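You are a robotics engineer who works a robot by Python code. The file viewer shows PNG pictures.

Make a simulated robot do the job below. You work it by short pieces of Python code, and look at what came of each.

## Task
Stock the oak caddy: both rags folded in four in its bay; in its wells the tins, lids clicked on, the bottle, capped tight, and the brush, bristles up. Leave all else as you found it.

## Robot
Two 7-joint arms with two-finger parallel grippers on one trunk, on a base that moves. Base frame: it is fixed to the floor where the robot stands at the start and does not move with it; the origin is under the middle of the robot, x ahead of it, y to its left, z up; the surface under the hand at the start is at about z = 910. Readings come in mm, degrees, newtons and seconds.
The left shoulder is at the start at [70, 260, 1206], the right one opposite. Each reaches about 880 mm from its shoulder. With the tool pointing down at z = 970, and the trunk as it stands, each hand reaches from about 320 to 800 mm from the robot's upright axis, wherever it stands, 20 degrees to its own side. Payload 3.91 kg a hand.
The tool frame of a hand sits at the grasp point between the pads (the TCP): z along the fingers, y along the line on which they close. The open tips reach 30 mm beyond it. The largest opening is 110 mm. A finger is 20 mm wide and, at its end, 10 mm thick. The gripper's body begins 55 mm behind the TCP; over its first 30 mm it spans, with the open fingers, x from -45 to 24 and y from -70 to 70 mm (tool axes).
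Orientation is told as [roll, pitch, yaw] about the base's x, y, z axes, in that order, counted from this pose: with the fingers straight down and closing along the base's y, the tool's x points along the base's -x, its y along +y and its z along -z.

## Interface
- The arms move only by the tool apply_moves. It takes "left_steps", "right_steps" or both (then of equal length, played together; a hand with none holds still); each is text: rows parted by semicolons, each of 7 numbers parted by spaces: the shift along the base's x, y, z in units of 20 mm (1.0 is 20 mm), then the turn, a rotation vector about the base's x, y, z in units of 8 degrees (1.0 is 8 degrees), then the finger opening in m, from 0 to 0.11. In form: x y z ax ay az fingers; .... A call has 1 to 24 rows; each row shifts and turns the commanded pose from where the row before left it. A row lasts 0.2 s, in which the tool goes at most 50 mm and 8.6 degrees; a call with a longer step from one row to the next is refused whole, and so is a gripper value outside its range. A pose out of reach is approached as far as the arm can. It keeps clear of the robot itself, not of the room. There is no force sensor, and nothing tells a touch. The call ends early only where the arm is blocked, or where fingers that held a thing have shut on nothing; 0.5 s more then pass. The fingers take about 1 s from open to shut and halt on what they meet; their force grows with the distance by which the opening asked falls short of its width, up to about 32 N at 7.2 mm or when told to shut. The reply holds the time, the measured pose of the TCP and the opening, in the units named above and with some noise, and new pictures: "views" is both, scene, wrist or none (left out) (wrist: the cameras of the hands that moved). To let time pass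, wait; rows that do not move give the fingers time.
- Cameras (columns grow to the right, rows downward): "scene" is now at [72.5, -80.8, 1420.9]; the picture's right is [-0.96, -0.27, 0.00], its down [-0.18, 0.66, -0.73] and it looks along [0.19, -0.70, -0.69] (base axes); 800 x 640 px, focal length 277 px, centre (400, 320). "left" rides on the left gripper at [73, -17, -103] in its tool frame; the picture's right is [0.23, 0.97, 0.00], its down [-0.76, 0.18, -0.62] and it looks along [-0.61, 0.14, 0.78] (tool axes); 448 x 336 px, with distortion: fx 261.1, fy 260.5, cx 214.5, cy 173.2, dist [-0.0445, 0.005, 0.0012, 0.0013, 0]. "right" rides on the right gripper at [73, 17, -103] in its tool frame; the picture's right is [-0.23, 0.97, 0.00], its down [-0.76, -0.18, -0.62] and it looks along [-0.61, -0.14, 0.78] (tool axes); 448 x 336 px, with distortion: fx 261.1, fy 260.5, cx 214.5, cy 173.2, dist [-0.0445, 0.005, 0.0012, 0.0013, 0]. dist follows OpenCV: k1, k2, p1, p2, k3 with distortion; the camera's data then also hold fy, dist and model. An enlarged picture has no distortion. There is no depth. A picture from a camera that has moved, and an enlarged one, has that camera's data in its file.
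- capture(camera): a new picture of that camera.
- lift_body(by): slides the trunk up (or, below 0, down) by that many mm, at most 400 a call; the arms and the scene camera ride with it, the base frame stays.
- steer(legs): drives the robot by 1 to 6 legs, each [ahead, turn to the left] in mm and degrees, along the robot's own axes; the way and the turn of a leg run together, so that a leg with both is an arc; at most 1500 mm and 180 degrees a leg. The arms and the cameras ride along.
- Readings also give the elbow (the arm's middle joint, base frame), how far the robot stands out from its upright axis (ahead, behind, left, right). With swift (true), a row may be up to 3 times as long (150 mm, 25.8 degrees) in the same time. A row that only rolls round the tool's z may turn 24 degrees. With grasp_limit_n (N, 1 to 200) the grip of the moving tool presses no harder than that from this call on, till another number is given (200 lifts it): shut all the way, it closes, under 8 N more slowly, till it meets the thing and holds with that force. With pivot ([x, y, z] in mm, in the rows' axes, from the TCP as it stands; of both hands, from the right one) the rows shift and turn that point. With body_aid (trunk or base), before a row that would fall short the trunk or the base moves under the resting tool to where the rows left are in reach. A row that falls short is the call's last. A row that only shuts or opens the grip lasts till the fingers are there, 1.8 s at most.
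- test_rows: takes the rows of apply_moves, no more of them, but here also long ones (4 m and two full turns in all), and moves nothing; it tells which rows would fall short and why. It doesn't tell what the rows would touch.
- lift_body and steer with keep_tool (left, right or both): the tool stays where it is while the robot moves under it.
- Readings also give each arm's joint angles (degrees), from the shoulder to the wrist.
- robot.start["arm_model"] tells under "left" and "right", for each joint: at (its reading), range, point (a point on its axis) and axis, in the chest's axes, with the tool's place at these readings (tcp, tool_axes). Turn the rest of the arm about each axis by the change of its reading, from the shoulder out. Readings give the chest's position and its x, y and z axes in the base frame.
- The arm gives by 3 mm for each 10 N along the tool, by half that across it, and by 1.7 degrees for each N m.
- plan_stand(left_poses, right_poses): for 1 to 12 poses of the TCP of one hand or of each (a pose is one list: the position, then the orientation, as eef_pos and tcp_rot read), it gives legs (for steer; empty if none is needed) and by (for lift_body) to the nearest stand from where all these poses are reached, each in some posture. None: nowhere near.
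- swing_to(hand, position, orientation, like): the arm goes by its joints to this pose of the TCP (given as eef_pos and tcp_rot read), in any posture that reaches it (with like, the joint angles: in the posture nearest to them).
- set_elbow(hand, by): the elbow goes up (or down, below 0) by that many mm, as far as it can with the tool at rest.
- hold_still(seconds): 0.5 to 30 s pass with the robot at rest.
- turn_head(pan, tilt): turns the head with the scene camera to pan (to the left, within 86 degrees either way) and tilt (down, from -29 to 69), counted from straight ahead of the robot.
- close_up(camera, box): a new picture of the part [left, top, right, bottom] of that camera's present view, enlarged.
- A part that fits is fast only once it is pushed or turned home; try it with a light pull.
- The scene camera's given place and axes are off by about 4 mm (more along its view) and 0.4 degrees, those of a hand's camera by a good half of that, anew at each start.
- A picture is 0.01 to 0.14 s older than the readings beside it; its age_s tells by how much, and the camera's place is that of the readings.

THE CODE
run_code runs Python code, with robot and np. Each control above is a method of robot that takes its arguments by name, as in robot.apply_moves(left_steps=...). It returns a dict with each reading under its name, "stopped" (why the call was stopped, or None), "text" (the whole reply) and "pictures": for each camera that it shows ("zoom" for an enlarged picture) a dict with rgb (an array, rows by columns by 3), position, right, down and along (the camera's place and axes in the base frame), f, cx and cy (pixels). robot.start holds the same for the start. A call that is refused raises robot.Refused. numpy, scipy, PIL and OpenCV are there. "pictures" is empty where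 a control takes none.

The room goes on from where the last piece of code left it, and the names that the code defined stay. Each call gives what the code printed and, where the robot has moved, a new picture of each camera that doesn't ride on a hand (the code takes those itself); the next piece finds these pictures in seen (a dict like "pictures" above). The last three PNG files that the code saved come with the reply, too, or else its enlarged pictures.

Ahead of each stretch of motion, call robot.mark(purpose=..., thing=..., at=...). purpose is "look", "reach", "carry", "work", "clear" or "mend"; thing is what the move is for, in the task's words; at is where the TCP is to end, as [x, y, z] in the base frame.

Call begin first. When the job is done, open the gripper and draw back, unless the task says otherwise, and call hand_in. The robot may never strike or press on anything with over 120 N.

Request:
begin()

```text
The code runs in /workdir/runs/start0.
time_s: 0.0
left_eef_pos: [456.7, -25.3, 1193.2]
left_tcp_rot: [0.0, 0.0, 0.0]
left_finger_gap: 110.0
left_joint angles: [150.2, -9.4, -131.3, 94.2, -29.3, 55.3, -157.5]
left_elbow: [271.0, 175.0, 1517.0]
right_eef_pos: [80.7, -770.0, 1116.2]
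right_tcp_rot: [0.1, 0.0, 0.0]
right_finger_gap: 110.0
right_joint angles: [31.9, 133.1, -63.8, 86.3, -69.2, 36.9, 59.3]
right_elbow: [-44.0, -555.0, 1416.0]
trunk travel left (down, up): [-716.0, 224.0]
robot x, y, heading: [0.9, -0.2, -0.0]
stands out: [510.0, 280.0, 320.0, 840.0]
chest position: [0.1, -0.4, 1206.1]
chest axes: [[1.0, 0.0, -0.0001], [0.0, 1.0, 0.0003], [0.0001, -0.0003, 1.0]]
head pan, tilt: [-74.5, 43.5]
at 0 s; pictures: scene
```

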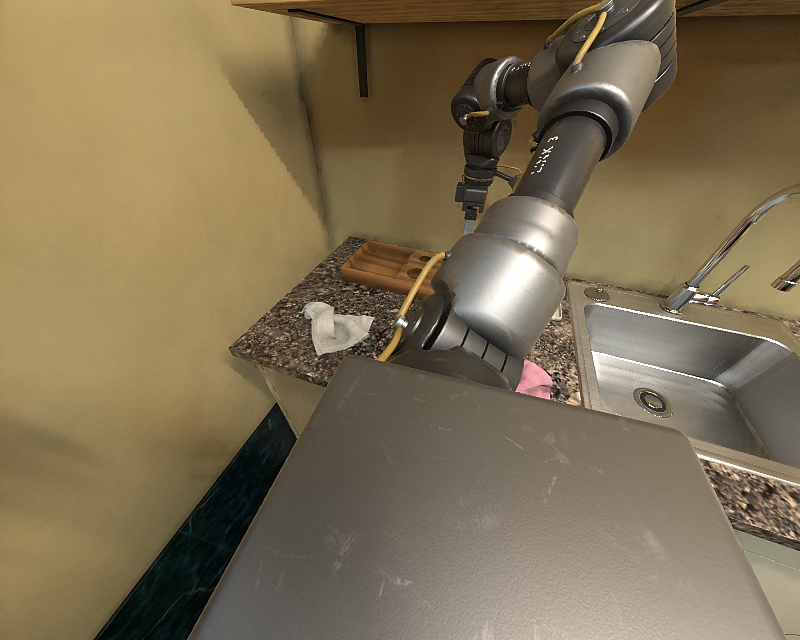

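```python
from PIL import Image
import json
print({k:(v if k not in('pictures','arm_model','text') else None) for k,v in robot.start.items()})
print(robot.start['arm_model'])
def save(p,name,scale=1):
    im=Image.fromarray(p['rgb'])
    if scale!=1: im=im.resize((int(im.width*scale),int(im.height*scale)),Image.LANCZOS)
    im.save(name)
r=robot.capture(camera='right'); pr=r['pictures']['right']; save(pr,'r0.png',2)
print({k:v for k,v in pr.items() if k!='rgb'})
r=robot.capture(camera='left'); pl=r['pictures']['left']; save(pl,'l0.png',2)
r=robot.close_up(camera='scene',box=[220,200,620,440]); save(r['pictures']['zoom'],'z0.png')
print({k:v for k,v in r['pictures']['zoom'].items() if k!='rgb'})
```

```text
{'stopped': None, 'text': None, 'time_s': 0.0, 'left_eef_pos': [456.7, -25.3, 1193.2], 'left_tcp_rot': [0.0, 0.0, 0.0], 'left_finger_gap': 110.0, 'left_joint angles': [150.2, -9.4, -131.3, 94.2, -29.3, 55.3, -157.5], 'left_elbow': [271.0, 175.0, 1517.0], 'right_eef_pos': [80.7, -770.0, 1116.2], 'right_tcp_rot': [0.1, 0.0, 0.0], 'right_finger_gap': 110.0, 'right_joint angles': [31.9, 133.1, -63.8, 86.3, -69.2, 36.9, 59.3], 'right_elbow': [-44.0, -555.0, 1416.0], 'trunk travel left (down, up)': [-716.0, 224.0], 'robot x, y, heading': [0.9, -0.2, -0.0], 'stands out': [510.0, 280.0, 320.0, 840.0], 'chest position': [0.1, -0.4, 1206.1], 'chest axes': [[1.0, 0.0, -0.0001], [0.0, 1.0, 0.0003], [0.0001, -0.0003, 1.0]], 'head pan, tilt': [-74.5, 43.5], 'pictures': None, 'arm_model': None}
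{'left': {'at': [150.25, -9.42, -131.28, 94.17, -29.34, 55.33, -157.47], 'range': [[-66.0, 170.0], [-23.0, 147.0], [-147.0, 147.0], [2.0, 144.0], [-84.0, 84.0], [-115.0, 115.0], [-172.0, 172.0]], 'point': [[69.9, 188.2, 0.0], [69.9, 260.5, 0.0], [125.5, 242.0, 97.2], [271.0, 175.7, 310.7], [397.5, 0.1, 221.3], [456.4, -24.4, 177.2], [456.4, -24.4, 122.2]], 'axis': [[0.0, -1.0, 0.0003], [-0.8682, 0.0002, 0.4962], [-0.4895, 0.1635, -0.8566], [0.706, 0.6508, -0.2793], [-0.5254, 0.2169, -0.8228], [0.3828, 0.9238, -0.0009], [-0.0001, 0.001, 1.0]], 'slides': [False, False, False, False, False, False, False], 'tcp': [456.4, -24.5, -12.8], 'tool_axes': [[-1.0, -0.0004, -0.0001], [-0.0004, 1.0, -0.001], [0.0001, -0.001, -1.0]]}, 'right': {'at': [31.91, 133.14, -63.82, 86.27, -69.21, 36.91, 59.33], 'range': [[-66.0, 170.0], [-23.0, 147.0], [-147.0, 147.0], [2.0, 144.0], [-84.0, 84.0], [-115.0, 115.0], [-172.0, 172.0]], 'point': [[69.9, -187.4, 0.1], [69.9, -259.8, 0.2], [28.8, -342.6, 66.1], [-44.6, -554.8, 209.9], [104.2, -729.3, 162.6], [80.5, -769.4, 100.6], [80.5, -769.3, 45.6]], 'axis': [[0.0, -1.0, 0.0003], [-0.8488, -0.0002, -0.5287], [-0.3615, -0.7295, 0.5807], [0.5916, 0.3019, 0.7476], [-0.4076, -0.688, 0.6004], [0.8603, -0.5097, 0.0], [0.0001, 0.0003, -1.0]], 'slides': [False, False, False, False, False, False, False], 'tcp': [80.5, -769.3, -89.4], 'tool_axes': [[-1.0, -0.0004, -0.0001], [-0.0004, 1.0, 0.0003], [0.0001, 0.0003, -1.0]]}}
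{'position': array([   7.4, -753. , 1220.1]), 'right': array([0.2258, 0.9741, 0.0019]), 'down': array([ 0.7621, -0.1779,  0.6225]), 'along': array([ 0.6068, -0.1391, -0.7826]), 'f': 261.1, 'cx': 214.5, 'cy': 173.2, 'fy': 260.5, 'dist': array([-0.0445,  0.005 ,  0.0012,  0.0013,  0.    ]), 'model': 'radial', 'age_s': 0.112}
{'position': array([  72.5,  -80.8, 1420.9]), 'right': array([-0.9636, -0.2674,  0.    ]), 'down': array([-0.1841,  0.6635, -0.7252]), 'along': array([ 0.1939, -0.6988, -0.6886]), 'f': 553.4, 'cx': 360.0, 'cy': 320.0, 'age_s': 0.129}
at 0 s; pictures: r0.png, l0.png, z0.png
```

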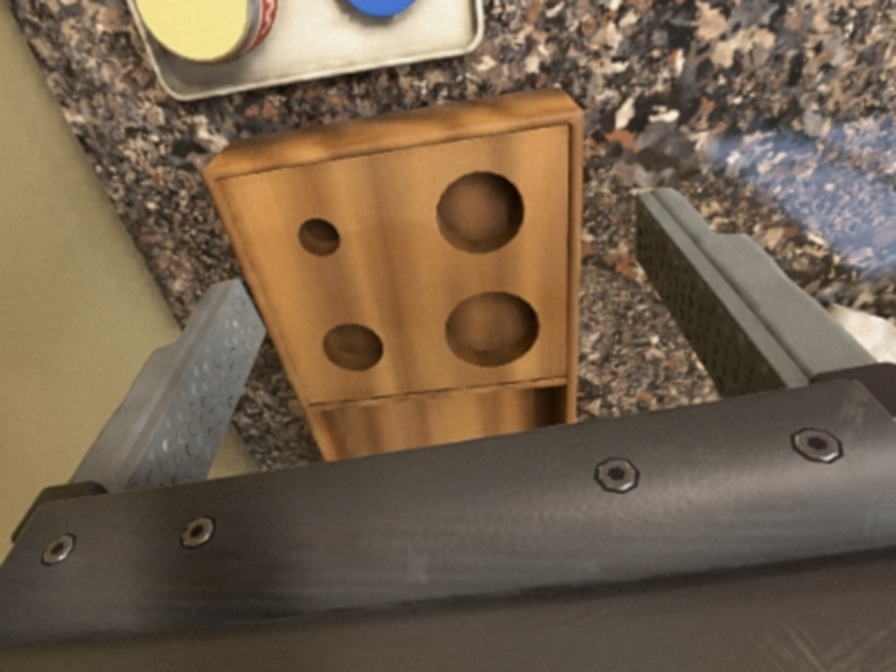

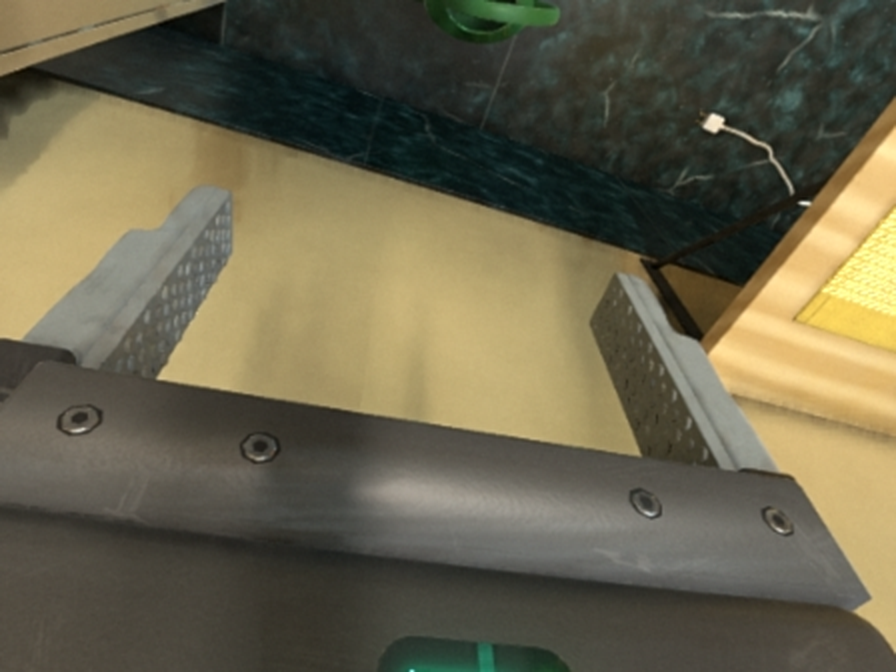

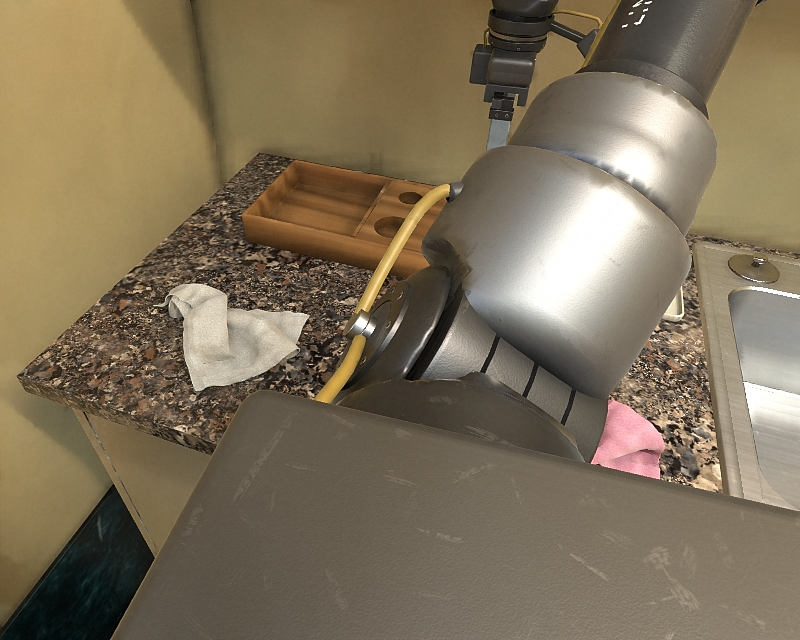

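```python
import cv2
from scipy.spatial.transform import Rotation as Rot
np.set_printoptions(precision=1,suppress=True)
def ray(p,u,v):
    fx=p['f']; fy=p.get('fy',fx)
    if p.get('dist') is not None:
        K=np.array([[fx,0,p['cx']],[0,fy,p['cy']],[0,0,1]])
        x,y=cv2.undistortPoints(np.array([[[u,v]]],float),K,np.array(p['dist']))[0,0]
    else: x,y=(u-p['cx'])/fx,(v-p['cy'])/fy
    d=np.array(p['along'])+x*np.array(p['right'])+y*np.array(p['down'])
    return np.array(p['position'],float),d/np.linalg.norm(d)
def onz(p,u,v,z):
    o,d=ray(p,u,v); return o+d*(z-o[2])/d[2]
def proj(p,P):
    q=np.array(P,float)-np.array(p['position']); X=np.array([q@p['right'],q@p['down'],q@p['along']])
    x,y=X[0]/X[2],X[1]/X[2]
    if p.get('dist') is not None:
        k1,k2,p1,p2,k3=p['dist']; r2=x*x+y*y; k=1+k1*r2+k2*r2*r2+k3*r2**3
        x,y=x*k+2*p1*x*y+p2*(r2+2*x*x), y*k+p1*(r2+2*y*y)+2*p2*x*y
    return np.array([p['cx']+p['f']*x,p['cy']+p.get('fy',p['f'])*y])
def tri(obs):
    A=np.zeros((3,3));b=np.zeros(3)
    for p,u,v in obs:
        o,d=ray(p,u,v); M=np.eye(3)-np.outer(d,d); A+=M;b+=M@o
    P=np.linalg.solve(A,b)
    res=[np.linalg.norm(np.cross(P-ray(p,u,v)[0],ray(p,u,v)[1])) for p,u,v in obs]
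    return P,np.array(res)
s0=robot.start['pictures']['scene']; z0=r['pictures']['zoom']
for n,(u,v) in dict(frontleft=(229,348),backleft=(349,237),front_r=(700,520),sinkFL=(583,405),sinkBL=(568,283),rag=(338,328),pink=(535,380),caddyFL=(342,277)).items():
    print(n,onz(s0,u,v,910))
print('shelf', [onz(s0,232,5,z) for z in (1500,1550,1600)])
for n,(u,v) in dict(c1=(205,170),c2=(582,112),w1=(480,212),w2=(491,329),w3=(319,236),w4=(353,347),tray1=(180,100),tray2=(480,50)).items():
    print(n,onz(pr,u/2,v/2,950))
```

```text
frontleft [ 589.3 -393.5  910. ]
backleft [  535.3 -1001.1   910. ]
front_r [-342.  -295.3  910. ]
sinkFL [-207.8 -457.4  910. ]
sinkBL [-244.  -901.1  910. ]
rag [ 363.7 -527.   910. ]
pink [-118.5 -494.8  910. ]
caddyFL [ 449.1 -742.5  910. ]
shelf [array([ 643.3, -826.8, 1500. ]), array([ 1004.2, -1298.3,  1550. ]), array([ 1365. , -1769.8,  1600. ])]
c1 [  74.  -889.1  950. ]
c2 [  90.  -694.5  950. ]
w1 [ 130.9 -752.3  950. ]
w2 [ 211.9 -758.9  950. ]
w3 [ 124.4 -843.7  950. ]
w4 [ 205.9 -850.1  950. ]
tray1 [  39.1 -884.6  950. ]
tray2 [  51.9 -738.8  950. ]
at 0 s; pictures: none, as the robot has not moved
```

```python
robot.mark(purpose='look',thing='floor and counter edge',at=[457,-25,1193])
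r=robot.turn_head(pan=-10,tilt=55); s1=r['pictures']['scene']
print(r['text'])
```

```text
time_s: 1.8
left_eef_pos: [456.6, -25.3, 1193.2]
left_tcp_rot: [0.0, 0.0, 0.0]
left_finger_gap: 110.0
left_joint angles: [150.2, -9.4, -131.3, 94.2, -29.3, 55.3, -157.5]
left_elbow: [271.0, 175.0, 1517.0]
right_eef_pos: [80.7, -770.0, 1116.1]
right_tcp_rot: [0.1, 0.0, 0.0]
right_finger_gap: 110.0
right_joint angles: [31.9, 133.1, -63.8, 86.3, -69.2, 36.9, 59.3]
right_elbow: [-44.0, -555.0, 1416.0]
trunk travel left (down, up): [-716.0, 224.0]
robot x, y, heading: [0.9, -0.2, -0.0]
stands out: [510.0, 280.0, 320.0, 840.0]
chest position: [0.1, -0.4, 1206.1]
chest axes: [[1.0, 0.0, -0.0001], [0.0, 1.0, 0.0003], [0.0001, -0.0003, 1.0]]
head pan, tilt: [-10.1, 55.0]
at 2 s; pictures: scene
```

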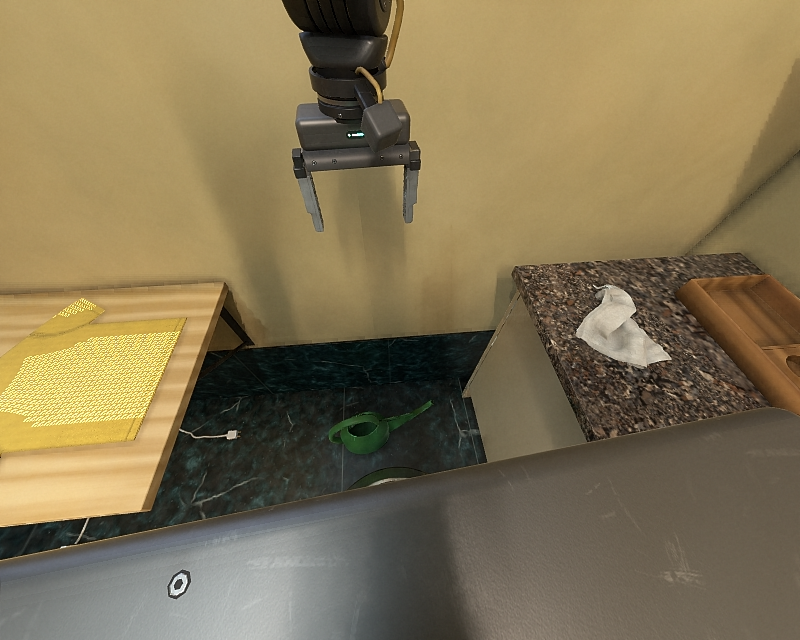

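```python
for n,(u,v,z) in dict(can=(363,440,0),spout=(430,403,100),thing=(392,468,0),thing2=(392,468,200),thing3=(392,468,300),cabfoot=(463,397,100),wallfloor=(370,385,0),skirt=(370,337,200),tableC=(226,283,750),tableC2=(150,505,750),cFL=(514,267,910),cBL=(742,253,910),cF=(590,438,910)).items():
    print(n,onz(s1,u,v,z))
print(tri([(s0,229,348),(s1,514,267)]))
r=robot.close_up(camera='scene',box=[300,380,500,540]); save(r['pictures']['zoom'],'z1.png')
r=robot.close_up(camera='scene',box=[560,240,800,432]); save(r['pictures']['zoom'],'z2.png')
```

```text
can [434.4 110.3   0. ]
spout [ 520.7 -228.7  100. ]
thing [293.5  -6.7   0. ]
thing2 [269.   -7.6 200. ]
thing3 [256.8  -8.1 300. ]
cabfoot [ 521.3 -392.1  100. ]
wallfloor [701.3  46.3   0. ]
skirt [874.    8.6 200. ]
tableC [811.6 427.6 750. ]
tableC2 [221.4 469.2 750. ]
cFL [ 572.6 -385.   910. ]
cBL [ 516.5 -995.6  910. ]
cF [ 168.2 -345.8  910. ]
(array([ 565. , -378.4,  926.4]), array([6., 6.]))
at 2 s; pictures: z1.png, z2.png
```

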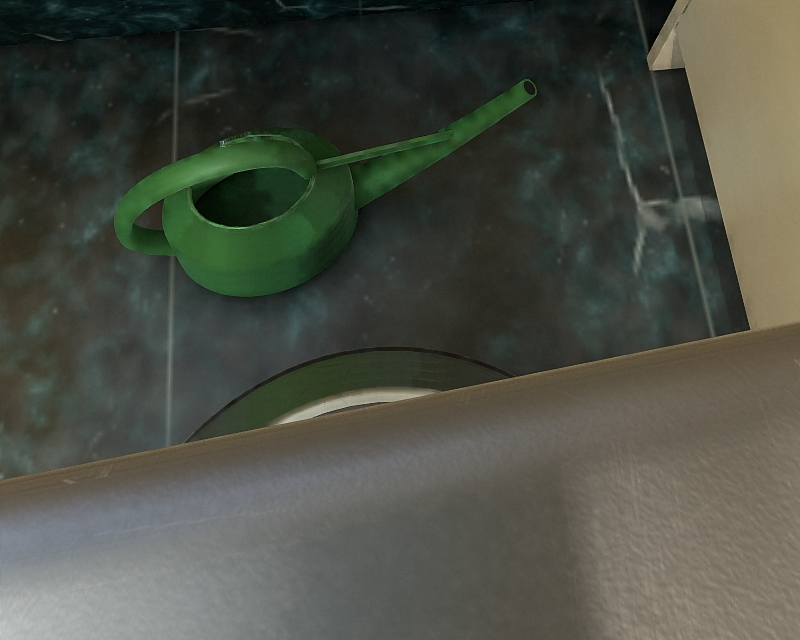

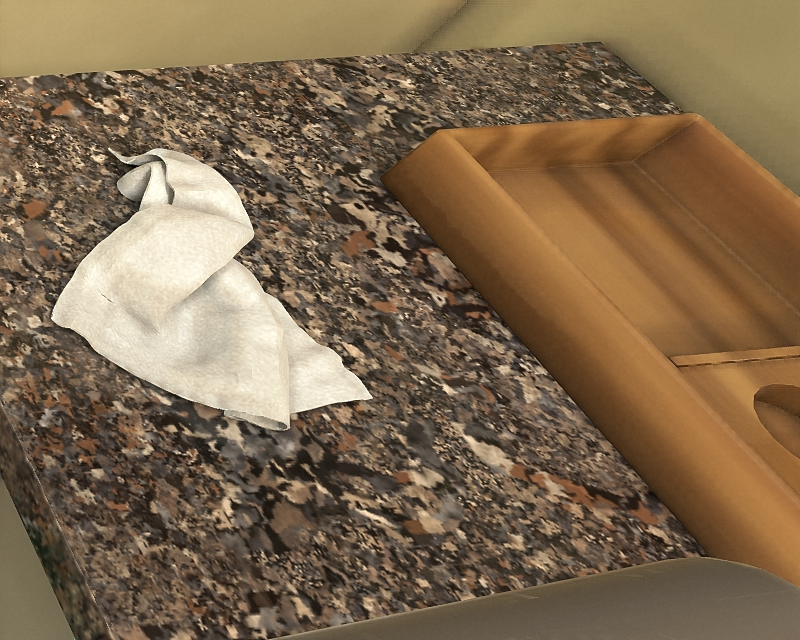

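```python
from scipy.spatial.transform import Slerp
R0=np.diag([-1.,1,-1])
def Rof(rpy): return Rot.from_euler('xyz',rpy,degrees=True).as_matrix()@R0
def rpyof(R): return Rot.from_matrix(R@R0.T).as_euler('xyz',degrees=True)
def Rz(a): return Rot.from_euler('z',a,degrees=True).as_matrix()
def Ry(a): return Rot.from_euler('y',a,degrees=True).as_matrix()
def Rx(a): return Rot.from_euler('x',a,degrees=True).as_matrix()
H=-95.5; RW=Rz(H)
def W(a,l=None,z=None):
    v=np.array(a,float) if l is None else np.array([a,l,z],float)
    return RW@v
def toW(P): return RW.T@np.array(P,float)
ST={}; CMD={}
def upd(r,sync=()):
    global last
    last=r
    for h in('left','right'):
        ST[h]=dict(p=np.array(r[h+'_eef_pos']),R=Rof(r[h+'_tcp_rot']),g=r[h+'_finger_gap'],q=r[h+'_joint angles'],e=np.array(r[h+'_elbow']))
        if h in sync or h not in CMD:
            CMD[h]=dict(p=ST[h]['p'].copy(),R=ST[h]['R'].copy(),g=CMD.get(h,{}).get('g',110.))
upd(robot.start)
def show():
    r=last
    for h in('left','right'):
        s=ST[h]; print(h,'W',toW(s['p']),'rpyW',rpyof(RW.T@s['R']),'gap',s['g'],'err',toW(s['p']-CMD[h]['p']),'q',s['q'],'elbW',toW(s['e']))
    print('t',r['time_s'],'base',r['robot x, y, heading'],'chestW',toW(r['chest position']),'stopped',r['stopped'])
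def rows_from(h,poses):
    p=CMD[h]['p'];R=CMD[h]['R'];out=[]
    for (p2,R2,g) in poses:
        d=(p2-p)/20; w=Rot.from_matrix(R2@R.T).as_rotvec(degrees=True)/8
        out.append(' '.join('%.4f'%x for x in [*d,*w])+' %.4f'%(min(max(g,0),110)/1000)); p,R=p2,R2
    return out
def dense(h,wps,v=45,w=8.0,n=None,blend=0,ease=True):
    # wps: list of (pos base, R base, gap mm); -> one pose per row
    P=[CMD[h]['p']];Rs=[CMD[h]['R']];G=[CMD[h]['g']];T=[0.]
    for wp in wps:
        p,R,g=wp[:3]; vv=wp[3] if len(wp)>3 else v
        p=P[-1] if p is None else np.array(p,float); R=Rs[-1] if R is None else R; g=G[-1] if g is None else g
        t=max(np.linalg.norm(p-P[-1])/vv,np.degrees(Rot.from_matrix(R@Rs[-1].T).magnitude())/w,1e-3)
        P.append(p);Rs.append(R);G.append(g);T.append(T[-1]+t)
    T=np.array(T);P=np.array(P);N=n or max(1,int(np.ceil(T[-1]-1e-6))+(1 if ease and T[-1]>2 else 0))
    sp=np.ones(N)
    if ease and N>=4 and N-1>=T[-1]-1e-6: sp[0]=sp[-1]=.5
    ts=np.minimum(np.cumsum(sp)/sp.sum()*T[-1],T[-1]); sl=Slerp(T,Rot.from_matrix(np.array(Rs)))
    out=[]
    for t in ts:
        b=min(blend,t,T[-1]-t); tt=np.linspace(t-b,t+b,9)
        out.append((np.array([np.interp(tt,T,P[:,i]).mean() for i in range(3)]),sl(t).as_matrix(),float(np.interp(t,T,G))))
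    return out
def plan(left=None,right=None,**k):
    d={h:w for h,w in(('left',left),('right',right)) if w}
    N=k.pop('n',None) or max(len(dense(h,w,**k)) for h,w in d.items())
    return {h:dense(h,w,n=N,**k) for h,w in d.items()}
def test(pl):
    a={}
    for h,ps in pl.items():
        if len(ps)>24: ps=[ps[int(round(i))] for i in np.linspace(0,len(ps)-1,24)]
        a[h+'_steps']='; '.join(rows_from(h,ps))
    t=robot.test_rows(**a); print(t['text']); return t
def run(pl,views='none',quiet=False,**k):
    N=len(next(iter(pl.values())))
    for i in range(0,N,24):
        a={h+'_steps':'; '.join(rows_from(h,ps[i:i+24])) for h,ps in pl.items()}
        r=robot.apply_moves(views=views if i+24>=N else 'none',**a,**k)
        for h,ps in pl.items():
            p,R,g=ps[min(i+24,N)-1]; CMD[h]=dict(p=p.copy(),R=R.copy(),g=g)
        upd(r,sync=tuple(pl) if r['stopped'] else ())
        if r['stopped']: print('STOPPED',r['text']); break
    if not quiet: show()
    return r
def TW(roll=0,pitch=0,yaw=0): return RW@Rof([roll,pitch,yaw])
def mark(purpose,thing,at): robot.mark(purpose=purpose,thing=thing,at=[float(x) for x in at])
show()
pl=plan(right=[(W(480,-260,1170),TW(0,0,0),110)],left=[(np.array([420,260,1190.]),Rof([0,0,0]),110)])
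print(len(pl['right'])); test(pl)
```

```text
left W [ -18.6  457.  1193.2] rpyW [ 0.   0.  95.5] gap 110.0 err [0. 0. 0.] q [150.2, -9.4, -131.3, 94.2, -29.3, 55.3, -157.5] elbW [-200.2  253.  1517. ]
right W [ 758.7  154.1 1116.2] rpyW [ 0.1 -0.  95.5] gap 110.0 err [0. 0. 0.] q [31.9, 133.1, -63.8, 86.3, -69.2, 36.9, 59.3] elbW [ 556.7    9.4 1416. ]
t 0.0 base [0.9, -0.2, -0.0] chestW [   0.4    0.1 1206.1] stopped None
13
left hand would fall short: row 10, 11, 12, 13 (row 10: joint 3, 7 at its end (1 is at the shoulder); short by 25.0 mm and 0.0 degrees; another posture of the arm reaches the last pose; with body_aid the robot looks for a place from which the rows are in reach)
right hand would fall short: row 8, 9, 10, 11, 12, 13 (row 8: joint 2, 3 at its end (1 is at the shoulder); short by 19.0 mm and 3.0 degrees; another posture of the arm reaches the last pose; with body_aid the robot looks for a place from which the rows are in reach)
at 2 s; pictures: scene
```

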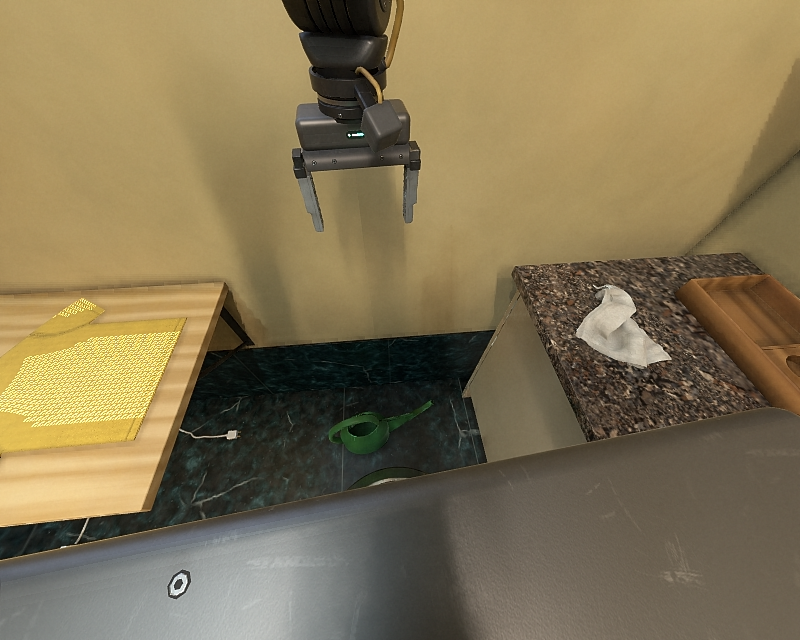

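```python
from scipy.optimize import least_squares
AM=robot.start['arm_model']
def fk(h,q,pts=False):
    m=AM[h]; Rr=np.eye(3); t=np.zeros(3); J=[]; A=[]
    for i in range(7):
        ax=np.array(m['axis'][i]); ax=ax/np.linalg.norm(ax); pt=np.array(m['point'][i])
        J.append(Rr@pt+t); A.append(Rr@ax)
        Ri=cv2.Rodrigues(ax*np.radians(q[i]-m['at'][i]))[0]
        t=t+Rr@(pt-Ri@pt); Rr=Rr@Ri
    p=Rr@np.array(m['tcp'])+t; R=Rr@np.array(m['tool_axes']).T
    return (p,R,np.array(J),np.array(A)) if pts else (p,R)
def ik(h,p,R,q0,iters=80,center=0.0):
    lo,hi=np.array(AM[h]['range']).T; q=np.clip(np.array(q0,float),lo+1,hi-1); mid=(lo+hi)/2; half=(hi-lo)/2
    for it in range(iters):
        pp,RR,J,A=fk(h,q,True)
        e=np.r_[p-pp,200*cv2.Rodrigues(R@RR.T)[0].ravel()]
        Jm=np.vstack([np.cross(A,pp-J).T,200*A.T])
        free=np.ones(7,bool)
        for k in range(3):
            Jf=Jm*free; Jp=Jf.T@np.linalg.inv(Jf@Jf.T+25*np.eye(6))
            dq=np.degrees(Jp@e)
            if center and it<iters-10: dq+=(np.eye(7)-Jp@Jf)@(-center*((q-mid)/half)**5*free)
            s=np.abs(dq).max()
            if s>12: dq*=12/s
            bad=((q+dq<lo+1)|(q+dq>hi-1))&free
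            if not bad.any(): break
            free&=~bad
        q=np.clip(q+dq,lo+1,hi-1)
        if np.abs(dq).max()<0.01: break
    pp,RR=fk(h,q)
    return q,np.linalg.norm(p-pp),np.degrees(Rot.from_matrix(R@RR.T).magnitude())
def margin(h,q):
    lo,hi=np.array(AM[h]['range']).T; return np.minimum(q-lo,hi-q)
rng=np.random.default_rng(0)
def sols(h,p,R,n=30,center=8):
    lo,hi=np.array(AM[h]['range']).T; out=[]
    for i in range(n):
        q,e,er=ik(h,np.array(p,float),R,rng.uniform(lo,hi),center=center)
        if e<1 and er<.5 and not any(np.abs(q-o).max()<15 for o in out): out.append(q)
    return out
for h in('left','right'):
    p,R,J,A=fk(h,[0]*7,True); print(h,p,'\n',R.round(2),'\n',J,'\n',A.round(2))
for h,p in(('right',[480,-260,-40]),('right',[480,-100,-280]),('left',[480,260,-40]),('left',[480,100,-280])):
    print(h,p)
    for q in sols(h,p,Rof([0,0,0])): print('   ',q,'marg',margin(h,q).min().round(),'elb',fk(h,q,True)[2][3])
```

```text
left [  69.9  260.3 -878.1] 
 [[-1.  0.  0.]
 [ 0.  1. -0.]
 [-0. -0. -1.]] 
 [[  69.9  188.2    0. ]
 [  69.9  260.5   -0. ]
 [  69.9  260.5 -113.5]
 [ 100.8  260.4 -378.5]
 [  69.8  260.3 -610.6]
 [  69.9  260.4 -688.1]
 [  69.9  260.3 -743.1]] 
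 [[ 0. -1.  0.]
 [ 1.  0.  0.]
 [-0.  0.  1.]
 [-0. -1.  0.]
 [ 1. -0. -0.]
 [-0. -1.  0.]
 [-0.  0.  1.]]
right [  70.1 -260.2 -877.8] 
 [[-1. -0.  0.]
 [-0.  1. -0.]
 [-0. -0. -1.]] 
 [[  69.9 -187.4    0.1]
 [  69.9 -259.8    0.2]
 [  69.9 -259.9 -113.3]
 [ 100.9 -260.  -378.2]
 [  70.  -260.  -610.3]
 [  69.9 -260.1 -687.8]
 [  70.  -260.1 -742.8]] 
 [[ 0. -1.  0.]
 [-1. -0. -0.]
 [ 0. -0. -1.]
 [ 0. -1.  0.]
 [-1. -0. -0.]
 [ 0. -1.  0.]
 [ 0. -0. -1.]]
right [480, -260, -40]
    [ 137.5   32.1 -119.1  108.5  -76.6   36.6  160.4] marg 7.0 elb [ 307.1 -438.1  236.8]
right [480, -100, -280]
    [ 116.7    3.7 -136.6  108.6  -40.7   12.9 -170.7] marg 1.0 elb [ 418.5 -263.2  150.3]
left [480, 260, -40]
    [ 137.5   32.  -119.1  108.5  -76.6   36.6  160.5] marg 7.0 elb [307.4 438.4 236.9]
left [480, 100, -280]
    [ 116.4    4.  -136.   108.5  -41.4   12.8 -170.8] marg 1.0 elb [419.3 265.2 148.5]
at 2 s; pictures: none, as the robot has not moved
```

```python
import time
t0=time.time()
for zc in(1300,1425):
  for P in([450,-260,1150],[450,-260,930],[450,0,930],[620,-200,930],[620,0,930],[380,-100,930],[520,-150,1250]):
    p=np.array(P,float)-[0,0,zc]
    S=sols('right',p,Rof([0,0,0]),n=16,center=6)
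    print(zc,P)
    for q in S: print('      ',q.round(),'marg',margin('right',q).min().round(),'elb',(fk('right',q,True)[2][3]+[0,0,zc]).round())
print(time.time()-t0)
```

```text
1300 [450, -260, 1150]
       [ 117.   39. -105.  122.  -81.   19.  171.] marg 1.0 elb [ 350. -477. 1436.]
1300 [450, -260, 930]
1300 [450, 0, 930]
       [  97.   -6. -124.   96.  -54.    4. -169.] marg 3.0 elb [ 443. -194. 1330.]
1300 [620, -200, 930]
       [  85.   16. -104.   62.  -74.    3.  137.] marg 10.0 elb [ 439. -337. 1259.]
1300 [620, 0, 930]
       [ 79. -22. 124.   3.  75.  36. -80.] marg 1.0 elb [ 421. -145. 1213.]
       [ 63. -16. -12.  25. -74. -86.  94.] marg 7.0 elb [ 406. -152. 1161.]
       [  83.  -18. -114.   26.  -74.   17.  138.] marg 5.0 elb [ 418. -118. 1247.]
       [  46.  -18.  -25.   55.   25. -105.    6.] marg 5.0 elb [ 346. -128. 1075.]
1300 [380, -100, 930]
       [  93.   10. -119.  120.  -64.  -12. -163.] marg 9.0 elb [ 448. -296. 1304.]
1300 [520, -150, 1250]
1425 [450, -260, 1150]
       [ 104.   38. -113.  121.  -72.    2.  171.] marg 1.0 elb [ 378. -472. 1489.]
1425 [450, -260, 930]
       [ 63.  36. -95.  96. -70. -24. 146.] marg 14.0 elb [ 355. -460. 1275.]
       [   9.    8.  -16.  100.   32. -109.  -16.] marg 6.0 elb [ 157. -305. 1059.]
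       [   7.   -4.    8.  101.  -17. -108.    8.] marg 7.0 elb [ 149. -236. 1055.]
1425 [450, 0, 930]
       [  22.   -8.  -50.   80.   48. -106.    3.] marg 9.0 elb [ 225. -183. 1087.]
       [ 62.  -1. -93.  72. -78. -26. 161.] marg 6.0 elb [ 403. -224. 1246.]
       [  86.  -14. -143.   82.  -38.    3. -171.] marg 1.0 elb [ 430. -148. 1378.]
       [  17.   -9.  -38.   84.   14. -104.   25.] marg 11.0 elb [ 201. -179. 1078.]
1425 [620, -200, 930]
       [ 43. -11.  -3.  43.  60. -83. -50.] marg 12.0 elb [ 344. -186. 1174.]
       [ 63.   8. -71.  31. -73. -25. 104.] marg 11.0 elb [ 413. -286. 1265.]
       [ 40.   0.  -1.  48. -50. -88.  50.] marg 23.0 elb [ 339. -262. 1157.]
       [ 37.  -2.  -1.  55. -28. -92.  30.] marg 21.0 elb [ 320. -247. 1140.]
1425 [620, 0, 930]
       [ 47. -19. -17.  30.  -1. -80.  26.] marg 4.0 elb [ 350. -129. 1204.]
       [ 51. -17. -20.  24. -24. -75.  48.] marg 6.0 elb [ 368. -142. 1223.]
1425 [380, -100, 930]
       [   4.    3.  -35.  107.   15. -109.   21.] marg 6.0 elb [ 125. -260. 1050.]
       [  11.    8.  -49.  105.   40. -111.   10.] marg 4.0 elb [ 159. -290. 1057.]
1425 [520, -150, 1250]
       [ 114.   19. -110.  102.  -74.   20.  171.] marg 1.0 elb [ 410. -358. 1563.]
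2.6788089275360107
at 2 s; pictures: none, as the robot has not moved
```

```python
def onplane(p,u,v,axis,val):
    o,d=ray(p,u,v); o=toW(o); d=toW(d); return o+d*(val-o[axis])/d[axis]
for n,(u,v) in dict(cFL=(514,267),cBL=(742,253),cF=(590,438)).items(): print(n,toW(onz(s1,u,v,910)))
for n,(u,v) in dict(frontleft=(229,348),backleft=(349,237),front_r=(700,520),sinkFL=(583,405),sinkBL=(568,283),rag=(338,328),pink=(535,380),caddyFL=(342,277)).items():
    print(n,toW(onz(s0,u,v,910)))
for n,(u,v) in dict(shelfback=(365,24),shelfback2=(700,16),brk=(364,96),shelfBL=(330,23),faucet=(800,187)).items(): print(n,onplane(s0,u,v,0,945))
for z in(1480,1500,1520): print('shelf front',onplane(s0,232,5,2,z),onplane(s0,290,11,2,z))
print('cab foot',[onplane(s1,463,397,2,z) for z in(0,100,150)])
print('cab door edge',onplane(s1,486,462,2,100),onplane(s1,518,291,2,875))
print('can',onplane(s1,363,440,2,60),onplane(s1,431,402,2,200),onplane(s1,431,402,2,150))
```

```text
cFL [328.4 606.9 910. ]
cBL [941.5 609.5 910. ]
cF [328.1 200.6 910. ]
frontleft [335.2 624.3 910. ]
backleft [945.2 628.8 910. ]
front_r [ 326.7 -312.1  910. ]
sinkFL [ 475.2 -163.   910. ]
sinkBL [ 920.3 -156.5  910. ]
rag [489.7 412.6 910. ]
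pink [503.9 -70.5 910. ]
caddyFL [696.  518.2 910. ]
shelfback [ 945.   504.1 1478.5]
shelfback2 [ 945.  -156.6 1474.1]
brk [ 945.   520.1 1344. ]
shelfBL [ 945.   599.6 1482.2]
faucet [ 945.  -482.6 1223.9]
shelf front [ 587.4  557.9 1480. ] [ 683.9  521.9 1480. ]
shelf front [ 761.3  719.6 1500. ] [ 890.4  671.4 1500. ]
shelf front [ 935.2  881.4 1520. ] [1097.  821. 1520.]
cab foot [array([366.3, 589.7,   0. ]), array([340.3, 556.5, 100. ]), array([327.4, 539.8, 150. ])]
cab door edge [378.4 271.3 100. ] [334.7 557.  875. ]
can [-144.9  409.    60. ] [169.3 512.3 200. ] [176.2 528.5 150. ]
at 2 s; pictures: none, as the robot has not moved
```

```python
seedA=np.array([95,20,-110,90,-65,5,70.]); seedB=np.array([20,5,-15,80,0,-85,0.])
def amap(zc,z,pitch,yaw,seed,fam):
    print(fam,'zc',zc,'z',z,'pitch',pitch,'yaw',yaw)
    for a in(800,750,700,600,500,400,330):
        s=''
        for l in(200,100,0,-100,-200,-300,-400,-500):
            q,e,er=ik('right',np.array([a,l,z-zc],float),Ry(-pitch)@Rof([0,0,yaw]),seed,center=8,iters=50)
            s+=(' %3d%s'%(margin('right',q).min(),'A' if q[2]<-70 else 'B') if e<2 and er<1 else '    .')
        print('  ',a,s)
for zc in(1206,1320,1425):
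    for z in(930,1200):
        amap(zc,z,0,90,seedA,'A')
amap(1320,930,30,90,seedA,'A');amap(1320,1200,30,90,seedA,'A')
amap(1425,930,0,0,seedB,'B');amap(1425,930,30,0,seedB,'B');amap(1425,1200,45,0,seedB,'B')
```

```text
A zc 1206 z 930 pitch 0 yaw 90
   800     .    .    .    .    .    .    .    .
   750     .    .    .    .    .    .    .    .
   700     .    .    .    .   9A  10A    .    .
   600     .    .  13A  15A  14A  13A  11A   9A
   500     .   4A  17A  17A  15A  13A  10A   7A
   400     .   6A  18A  18A  13A  12A   7A   2A
   330     .   3A  16A   6A    .    .   3A   1A
A zc 1206 z 1200 pitch 0 yaw 90
   800     .    .    .    .    .    .    .    .
   750     .    .    .    .    .    .    .    .
   700     .    .    .    .    .    .    .    .
   600     .    .   3A  12A  10A   6A   1A    .
   500     .   1A  17A  15A  11A   6A   1A    .
   400     .   9A  18A  16A  12A   5A   1A    .
   330     .  11A  20A  15A   7A   4A    .    .
A zc 1320 z 930 pitch 0 yaw 90
   800     .    .    .    .    .    .    .    .
   750     .    .    .    .    .    .    .    .
   700     .    .    .    .    .   1A    .    .
   600     .    .  10A  15A  16A  16A  15A  15A
   500     .   3A  15A  17A  16A  16A  15A  15A
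   400     .   5A  16A  16A  16A  14A  14A  15A
   330     .   3A  15A  16A  10A   9A  13A  16A
A zc 1320 z 1200 pitch 0 yaw 90
   800     .    .    .    .    .    .    .    .
   750     .    .    .    .    .    .    .    .
   700     .    .    .    .    .    .    .    .
   600     .    .  11A  14A  12A   9A   5A   1A
   500     .   4A  18A  17A  14A   9A   4A   1A
   400     .   9A  20A  19A  12A   9A   1A    .
   330     .   8A  19A   5A    .    .   1A    .
A zc 1425 z 930 pitch 0 yaw 90
   800     .    .    .    .    .    .    .    .
   750     .    .    .    .    .    .    .    .
   700     .    .    .    .    .    .    .    .
   600     .    .   1A  17A  19A  20A  21A  20A
   500     .   2B  15A  17A  19A  20A  22A  24A
   400     .   6A  15A  16A  17A  19A  23A  27A
   330     .   5A  13A  15A  16A  19A  25A  31A
A zc 1425 z 1200 pitch 0 yaw 90
   800     .    .    .    .    .    .    .    .
   750     .    .    .    .    .    .    .    .
   700     .    .    .    .   7A   7A    .    .
   600     .    .  13A  14A  13A  11A   9A   6A
   500     .   5A  17A  17A  15A  12A   8A   4A
   400     .   6A  19A  18A  10A  10A   5A   1A
   330     .   4A  17A   4A    .    .   1A    .
A zc 1320 z 930 pitch 30 yaw 90
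   800     .    .    .    .  14A  15A   1A    .
   750     .    .    .  24A  34A  37A  40A  20A
   700     .    .  16A  28A  31A  35A  39A  42A
   600     .   7A  16A  19A  24A  31A  38A  43A
   500     .   5A  10A  13A  16A  26A  30A  39A
   400    2A    .   4A   6A   8A   8A  14A  24A
   330    2A    .    .    .    .    .   6A  17A
A zc 1320 z 1200 pitch 30 yaw 90
   800     .    .    .  11A  17A  18A  22A    .
   750     .    .   5A  15A  16A  17A  17A  18A
   700     .    .  13A  15A  16A  16A  16A  16A
   600     .   5A  15A  16A  15A  14A  13A  12A
   500     .   5A  16A  16A  12A  11A   7A   4A
   400     .   1A  13A   1A    .    .    .    .
   330     .    .   5A    .    .    .    .    .
B zc 1425 z 930 pitch 0 yaw 0
   800     .    .    .    .    .    .    .    .
   750     .    .    .    .    .    .    .    .
   700     .    .    .    .    .    .    .    .
   600     .    .   5B  13B  18B  18B  20B  27B
   500     .   1B  10B  11B   9B   9B  10B  14B
   400     .   6B   8B   6B   5B   5B   6B   8B
   330     .   9B   6B   5B   5B   5B   5B   6B
B zc 1425 z 930 pitch 30 yaw 0
   800     .    .    .    .    .    .    .    .
   750     .    .    .   8B  21B  27B  20B    .
   700     .    .   9B  19B  24B  27B  31B  32B
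   600     .   6B  17B  24B  26B  26B  26B  31B
   500     .  13A  26B  34B  32B  22B  16B  20B
   400    2A  18A  24A  28A  25B  21B   1B   9B
   330    3A  17A  17A  22A  18A  18B  23B  10B
B zc 1425 z 1200 pitch 45 yaw 0
   800     .    .  11B  18B  22B  25B  29B  36B
   750     .   4B  14B  20B  23B  23B  25B  32B
   700     .   7B  17B  23B  24B  21B  21B  26B
   600     .  13B  12B  13B  14B  14B  13B  12B
   500    1A   1A    .   1B   4B   5B   1B    .
   400     .    .    .    .    .    .    .    .
   330     .    .    .    .    .    .    .    .
at 2 s; pictures: none, as the robot has not moved
```

```python
pl=plan(right=[(np.array([400,-380,1150.]),Rof([0,0,70]),110)],left=[(np.array([400,360,1170.]),Rof([0,0,100]),110)])
print(len(pl['right'])); test(pl)
def simq(pl,verbose=True):
    # rough joint track by my own model
    C=np.array(last['chest position']); Rc=np.array(last['chest axes']).T
    for h,ps in pl.items():
        q=np.array(ST[h]['q'])
        for i,(p,R,g) in enumerate(ps):
            q,e,er=ik(h,Rc.T@(p-C),Rc.T@R,q,iters=20,center=4)
            if verbose and (i%4==0 or i==len(ps)-1 or e>2): print(h,i,q.round(),'err %.0f'%e,'elbW',toW(Rc@fk(h,q,True)[2][3]+C).round())
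simq(pl)
```

```text
14
every row is in reach
left 0 [ 149.   -6. -128.   96.  -35.   54. -157.] err 0 elbW [-219.  259. 1516.]
left 4 [ 143.   14. -116.  111.  -60.   43. -139.] err 0 elbW [-355.  275. 1494.]
left 8 [ 142.   32. -115.  121.  -72.   40. -119.] err 0 elbW [-463.  242. 1464.]
left 12 [ 148.   48. -123.  124.  -81.   38. -106.] err 0 elbW [-541.  178. 1431.]
left 13 [ 149.   49. -125.  123.  -83.   37. -105.] err 0 elbW [-549.  169. 1426.]
right 0 [ 30. 135. -63.  91. -65.  37.  62.] err 0 elbW [ 549.   11. 1428.]
right 4 [ 26. 138. -44. 116. -63.  34.  72.] err 0 elbW [ 531.   24. 1455.]
right 8 [ 12. 134. -12. 128. -63.  34.  82.] err 0 elbW [ 531.   99. 1463.]
right 12 [-15. 138.  22. 126. -60.  36.  85.] err 0 elbW [ 487.  218. 1478.]
right 13 [-18. 139.  27. 124. -61.  36.  84.] err 0 elbW [ 480.  234. 1476.]
at 2 s; pictures: scene
```

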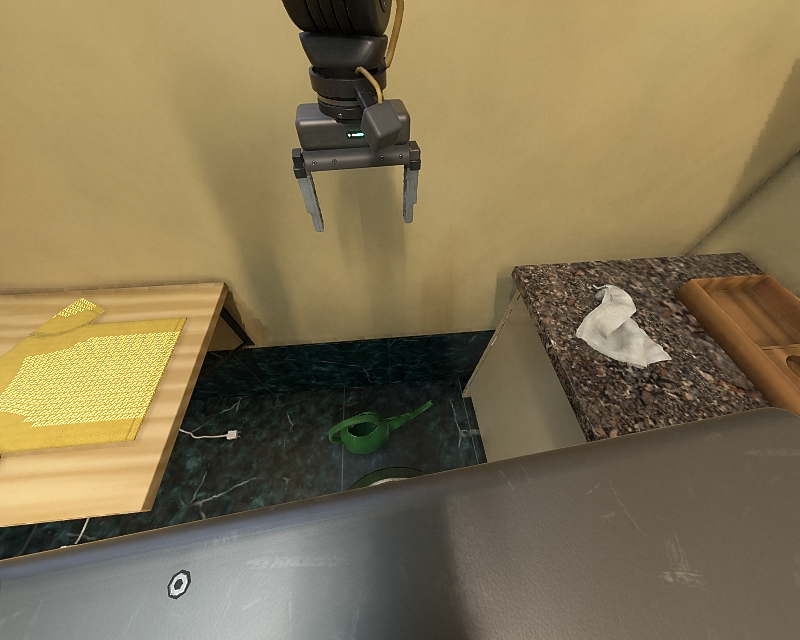

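```python
C=np.array(last['chest position'])
pT=np.array([420,-380,1130.]);RT=Rof([0,0,75])
qT,e,er=ik('right',pT-C,RT,seedA,center=8); print(qT,e,er)
q0=np.array(ST['right']['q'])
for s in np.linspace(0,1,9):
    p,R,J,A=fk('right',q0+(qT-q0)*s,True); print(round(s,2),'tcp',toW(p+C).round(),'wrist',toW(J[5]+C).round(),'elb',toW(J[3]+C).round(),rpyof(R))
```

```text
[ 143.2   51.7 -125.9  120.8  -82.    30.4   76.1] 0.009813888394506561 0.0017946634011027061
0.0 tcp [ 758.  154. 1116.] wrist [ 758.  154. 1306.] elb [ 557.    9. 1416.] [ 0.  -0.   0.1]
0.12 tcp [ 704.  189. 1018.] wrist [ 749.  178. 1202.] elb [ 596.    4. 1340.] [13.2 -5.2  2.8]
0.25 tcp [632. 248. 956.] wrist [ 713.  237. 1127.] elb [ 621.   30. 1271.] [ 23.5 -10.3   8.9]
0.38 tcp [552. 314. 933.] wrist [ 656.  312. 1092.] elb [ 631.   81. 1223.] [ 29.7 -15.4  18. ]
0.5 tcp [476. 372. 943.] wrist [ 587.  384. 1097.] elb [ 628.  146. 1203.] [ 30.8 -19.5  30. ]
0.62 tcp [413. 414. 975.] wrist [ 514.  439. 1133.] elb [ 614.  211. 1216.] [ 26.6 -21.   44. ]
0.75 tcp [ 368.  440. 1020.] wrist [ 445.  469. 1191.] elb [ 589.  263. 1258.] [ 18.8 -18.3  58. ]
0.88 tcp [ 343.  452. 1072.] wrist [ 386.  473. 1256.] elb [ 556.  291. 1323.] [  9.5 -10.9  69. ]
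1.0 tcp [ 338.  454. 1130.] wrist [ 338.  455. 1320.] elb [ 516.  288. 1399.] [-0. -0. 75.]
at 2 s; pictures: none, as the robot has not moved
```

```python
pT=np.array([430,-360,1100.]);RT=Rof([0,0,80])
qT,e,er=ik('right',pT-C,RT,seedA,center=8); print(qT,e,er)
mark('reach','rags (ready pose)',pT)
try:
    r=robot.swing_to(hand='right',position=pT.tolist(),orientation=[0,0,80],like=[float(x) for x in qT]); upd(r,('right',)); show(); print(r['text'][:300])
except robot.Refused as e: print('refused',e)
```

```text
[ 136.6   50.3 -123.1  122.   -79.2   26.3   75.8] 0.007115075872867613 0.001767134385825909
left W [ -18.6  457.  1192.9] rpyW [ 0.   0.  95.5] gap 110.0 err [ 0.   0.  -0.3] q [150.1, -9.5, -131.2, 94.1, -29.4, 55.3, -157.5] elbW [-200.3  254.  1517. ]
right W [ 316.9  462.6 1099.7] rpyW [ -0.1   0.  175.4] gap 110.0 err [0. 0. 0.] q [137.7, 49.8, -125.0, 122.2, -77.7, 26.3, 76.1] elbW [ 505.5  310.9 1390. ]
t 5.7 base [0.9, -0.2, -0.0] chestW [  -0.     0.2 1206.6] stopped None
time_s: 5.7
left_eef_pos: [456.7, -25.3, 1192.9]
left_tcp_rot: [0.0, 0.0, 0.0]
left_finger_gap: 110.0
left_joint angles: [150.1, -9.5, -131.2, 94.1, -29.4, 55.3, -157.5]
left_elbow: [272.0, 175.0, 1517.0]
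right_eef_pos: [430.1, -359.8, 1099.7]
right_tcp_rot: [-0.1, 0.0, 79.9]
right_finger_gap: 110.0
at 6 s; pictures: scene
```

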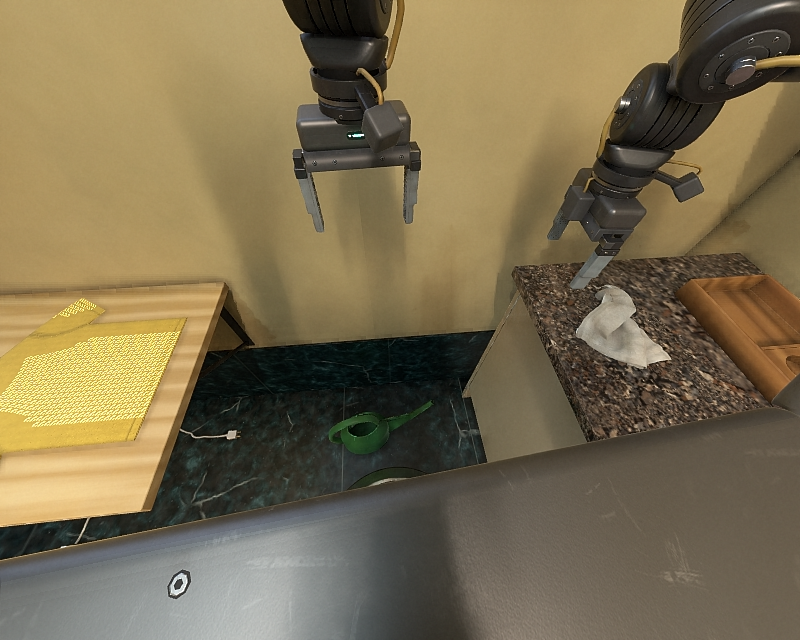

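```python
pr1=robot.capture(camera='right')['pictures']['right']; save(pr1,'r1.png',2)
pT=np.array([430,360,1100.])
mark('reach','rags (ready pose)',pT)
try:
    r=robot.swing_to(hand='left',position=pT.tolist(),orientation=[0,0,-80],like=[float(x) for x in qT]); upd(r,('left',)); show()
except robot.Refused as e: print('refused',e)
```

```text
left W [-399.5  393.9 1099.8] rpyW [ 0.  -0.1 15.6] gap 110.0 err [0. 0. 0.] q [137.8, 49.8, -125.1, 122.1, -77.7, 26.5, 75.9] elbW [-555.5  207.7 1389. ]
right W [ 316.8  462.6 1099.7] rpyW [ -0.1   0.  175.4] gap 110.0 err [-0.1 -0.   0. ] q [137.7, 49.8, -124.9, 122.2, -77.8, 26.4, 76.1] elbW [ 505.6  309.9 1389. ]
t 10.7 base [0.9, -0.2, -0.0] chestW [   0.1    0.2 1205.8] stopped None
at 11 s; pictures: scene, r1.png
```

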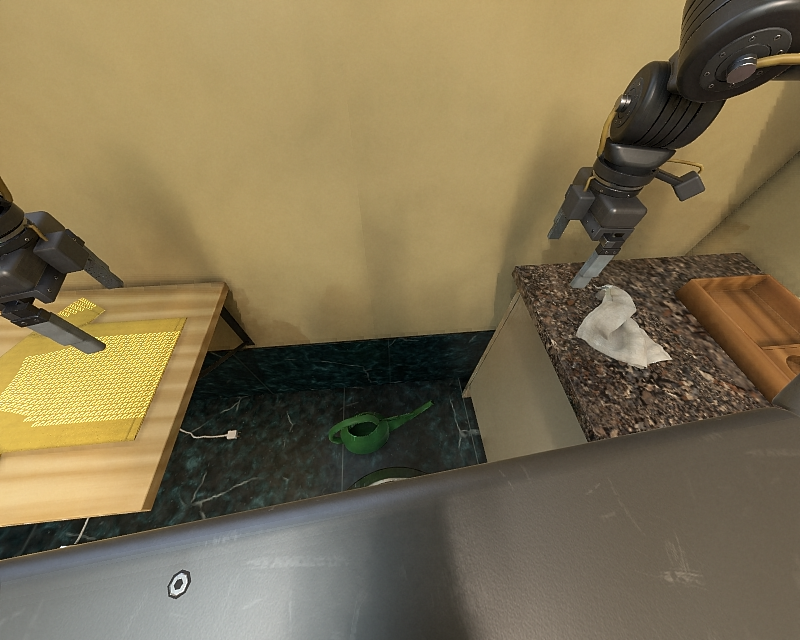

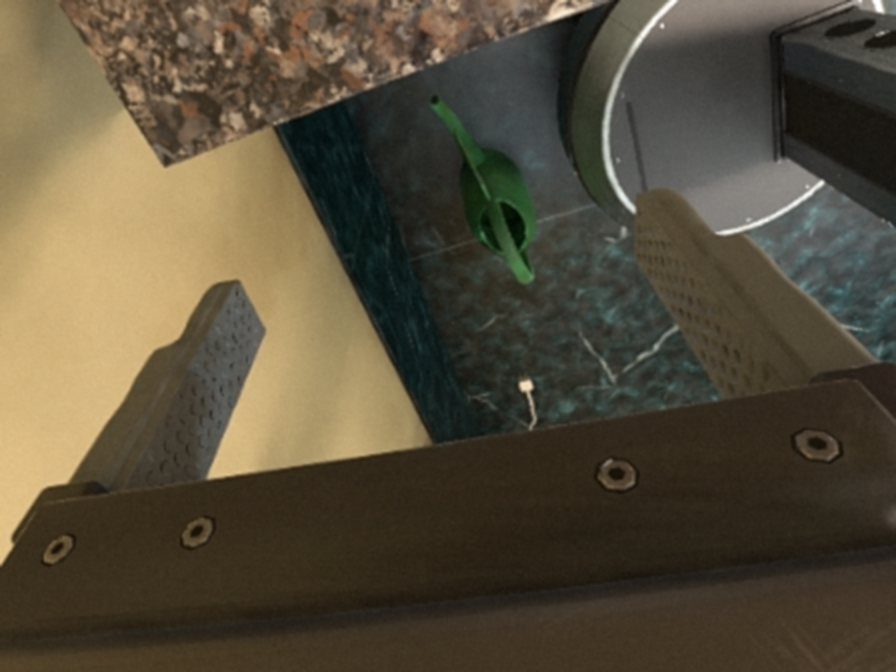

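```python
print([onplane(pr1,u/2,v/2,2,0) for u,v in[(352,100),(415,265),(475,420)]])
print([onplane(s1,u,v,2,0) for u,v in[(250,397),(370,385),(455,377)]])
print([onplane(s0,u,v,0,945) for u,v in[(330,245),(315,160),(297,60)]])
print('corner',onplane(pr1,166/2,166/2,2,910), onplane(pr1,600/2,5/2,2,910))
print(last['stands out'])
Rc=np.array(last['chest axes']).T
p,R,J,A=fk('left',ST['left']['q'],True); print(J, np.hypot(J[:,0],J[:,1]))
```

```text
[array([174.3, 683.5,   0. ]), array([-254.8,  683.8,    0. ]), array([-872.8,  681.3,    0. ])]
[array([-735. ,  678.1,    0. ]), array([-113.3,  693.7,    0. ]), array([346.4, 702.3,   0. ])]
[array([945. , 725.1, 857.1]), array([ 945. ,  720.2, 1170.9]), array([ 945. ,  717.4, 1415.5])]
corner [336.9 614.1 910. ] [340.6 368.9 910. ]
[500.0, 280.0, 610.0, 610.0]
[[ 69.9 188.2   0. ]
 [ 69.9 260.5  -0. ]
 [119.1 347.2  54.2]
 [260.2 533.2 183.2]
 [398.3 346.6 153.2]
 [429.9 360.5  83.8]
 [429.9 360.4  28.8]] [200.8 269.7 367.1 593.3 528.  561.1 561. ]
at 11 s; pictures: none, as the robot has not moved
```

```python
mark('reach','rags (face the counter)',Rz(-83)@np.array([430,-360,1100.]))
r=robot.steer(legs=[[0,-83]]); upd(r,('left','right')); show()
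r=robot.turn_head(pan=-3,tilt=45); upd(r); s2=r['pictures']['scene']
```

```text
left W [ 331.4  452.7 1099.8] rpyW [  0.   -0.1 -66.2] gap 110.0 err [0. 0. 0.] q [137.8, 49.8, -125.0, 122.2, -77.8, 26.5, 75.9] elbW [ 125.   579.7 1389. ]
right W [ 503.3 -246.7 1099.6] rpyW [-0.1  0.  93.7] gap 110.0 err [0. 0. 0.] q [137.7, 49.9, -124.8, 122.3, -77.9, 26.4, 76.1] elbW [ 380.4 -455.6 1388. ]
t 14.7 base [0.3, -5.5, -81.6] chestW [   0.1    0.6 1205.8] stopped None
at 16 s; pictures: scene
```

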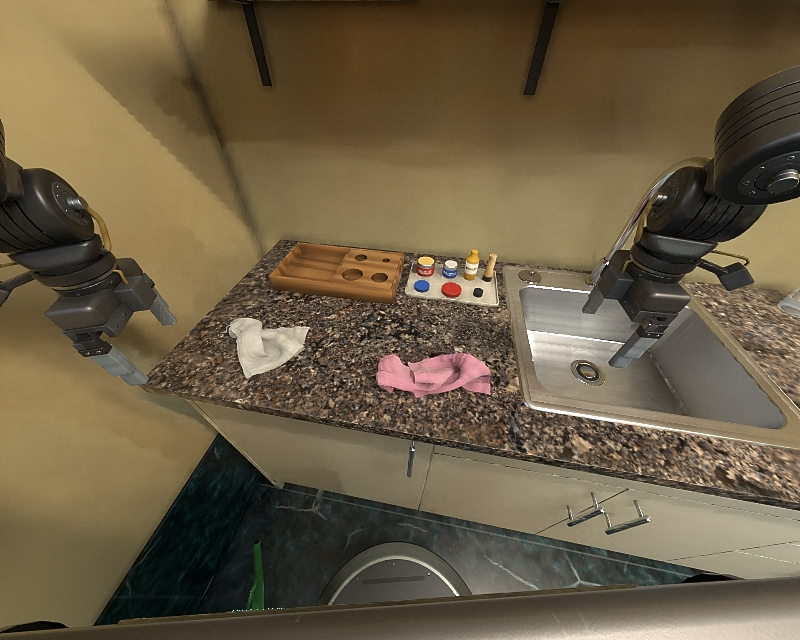

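```python
def zoom(box,name=None,cam='scene'):
    p=robot.close_up(camera=cam,box=[int(b) for b in box])['pictures']['zoom']
    if name: save(p,name)
    return p
zt=zoom([395,228,515,324],'zt.png'); zp=zoom([365,320,505,432],'zp.png'); zw=zoom([205,295,330,395],'zw.png')
```

```text
at 16 s; pictures: zt.png, zp.png, zw.png
```

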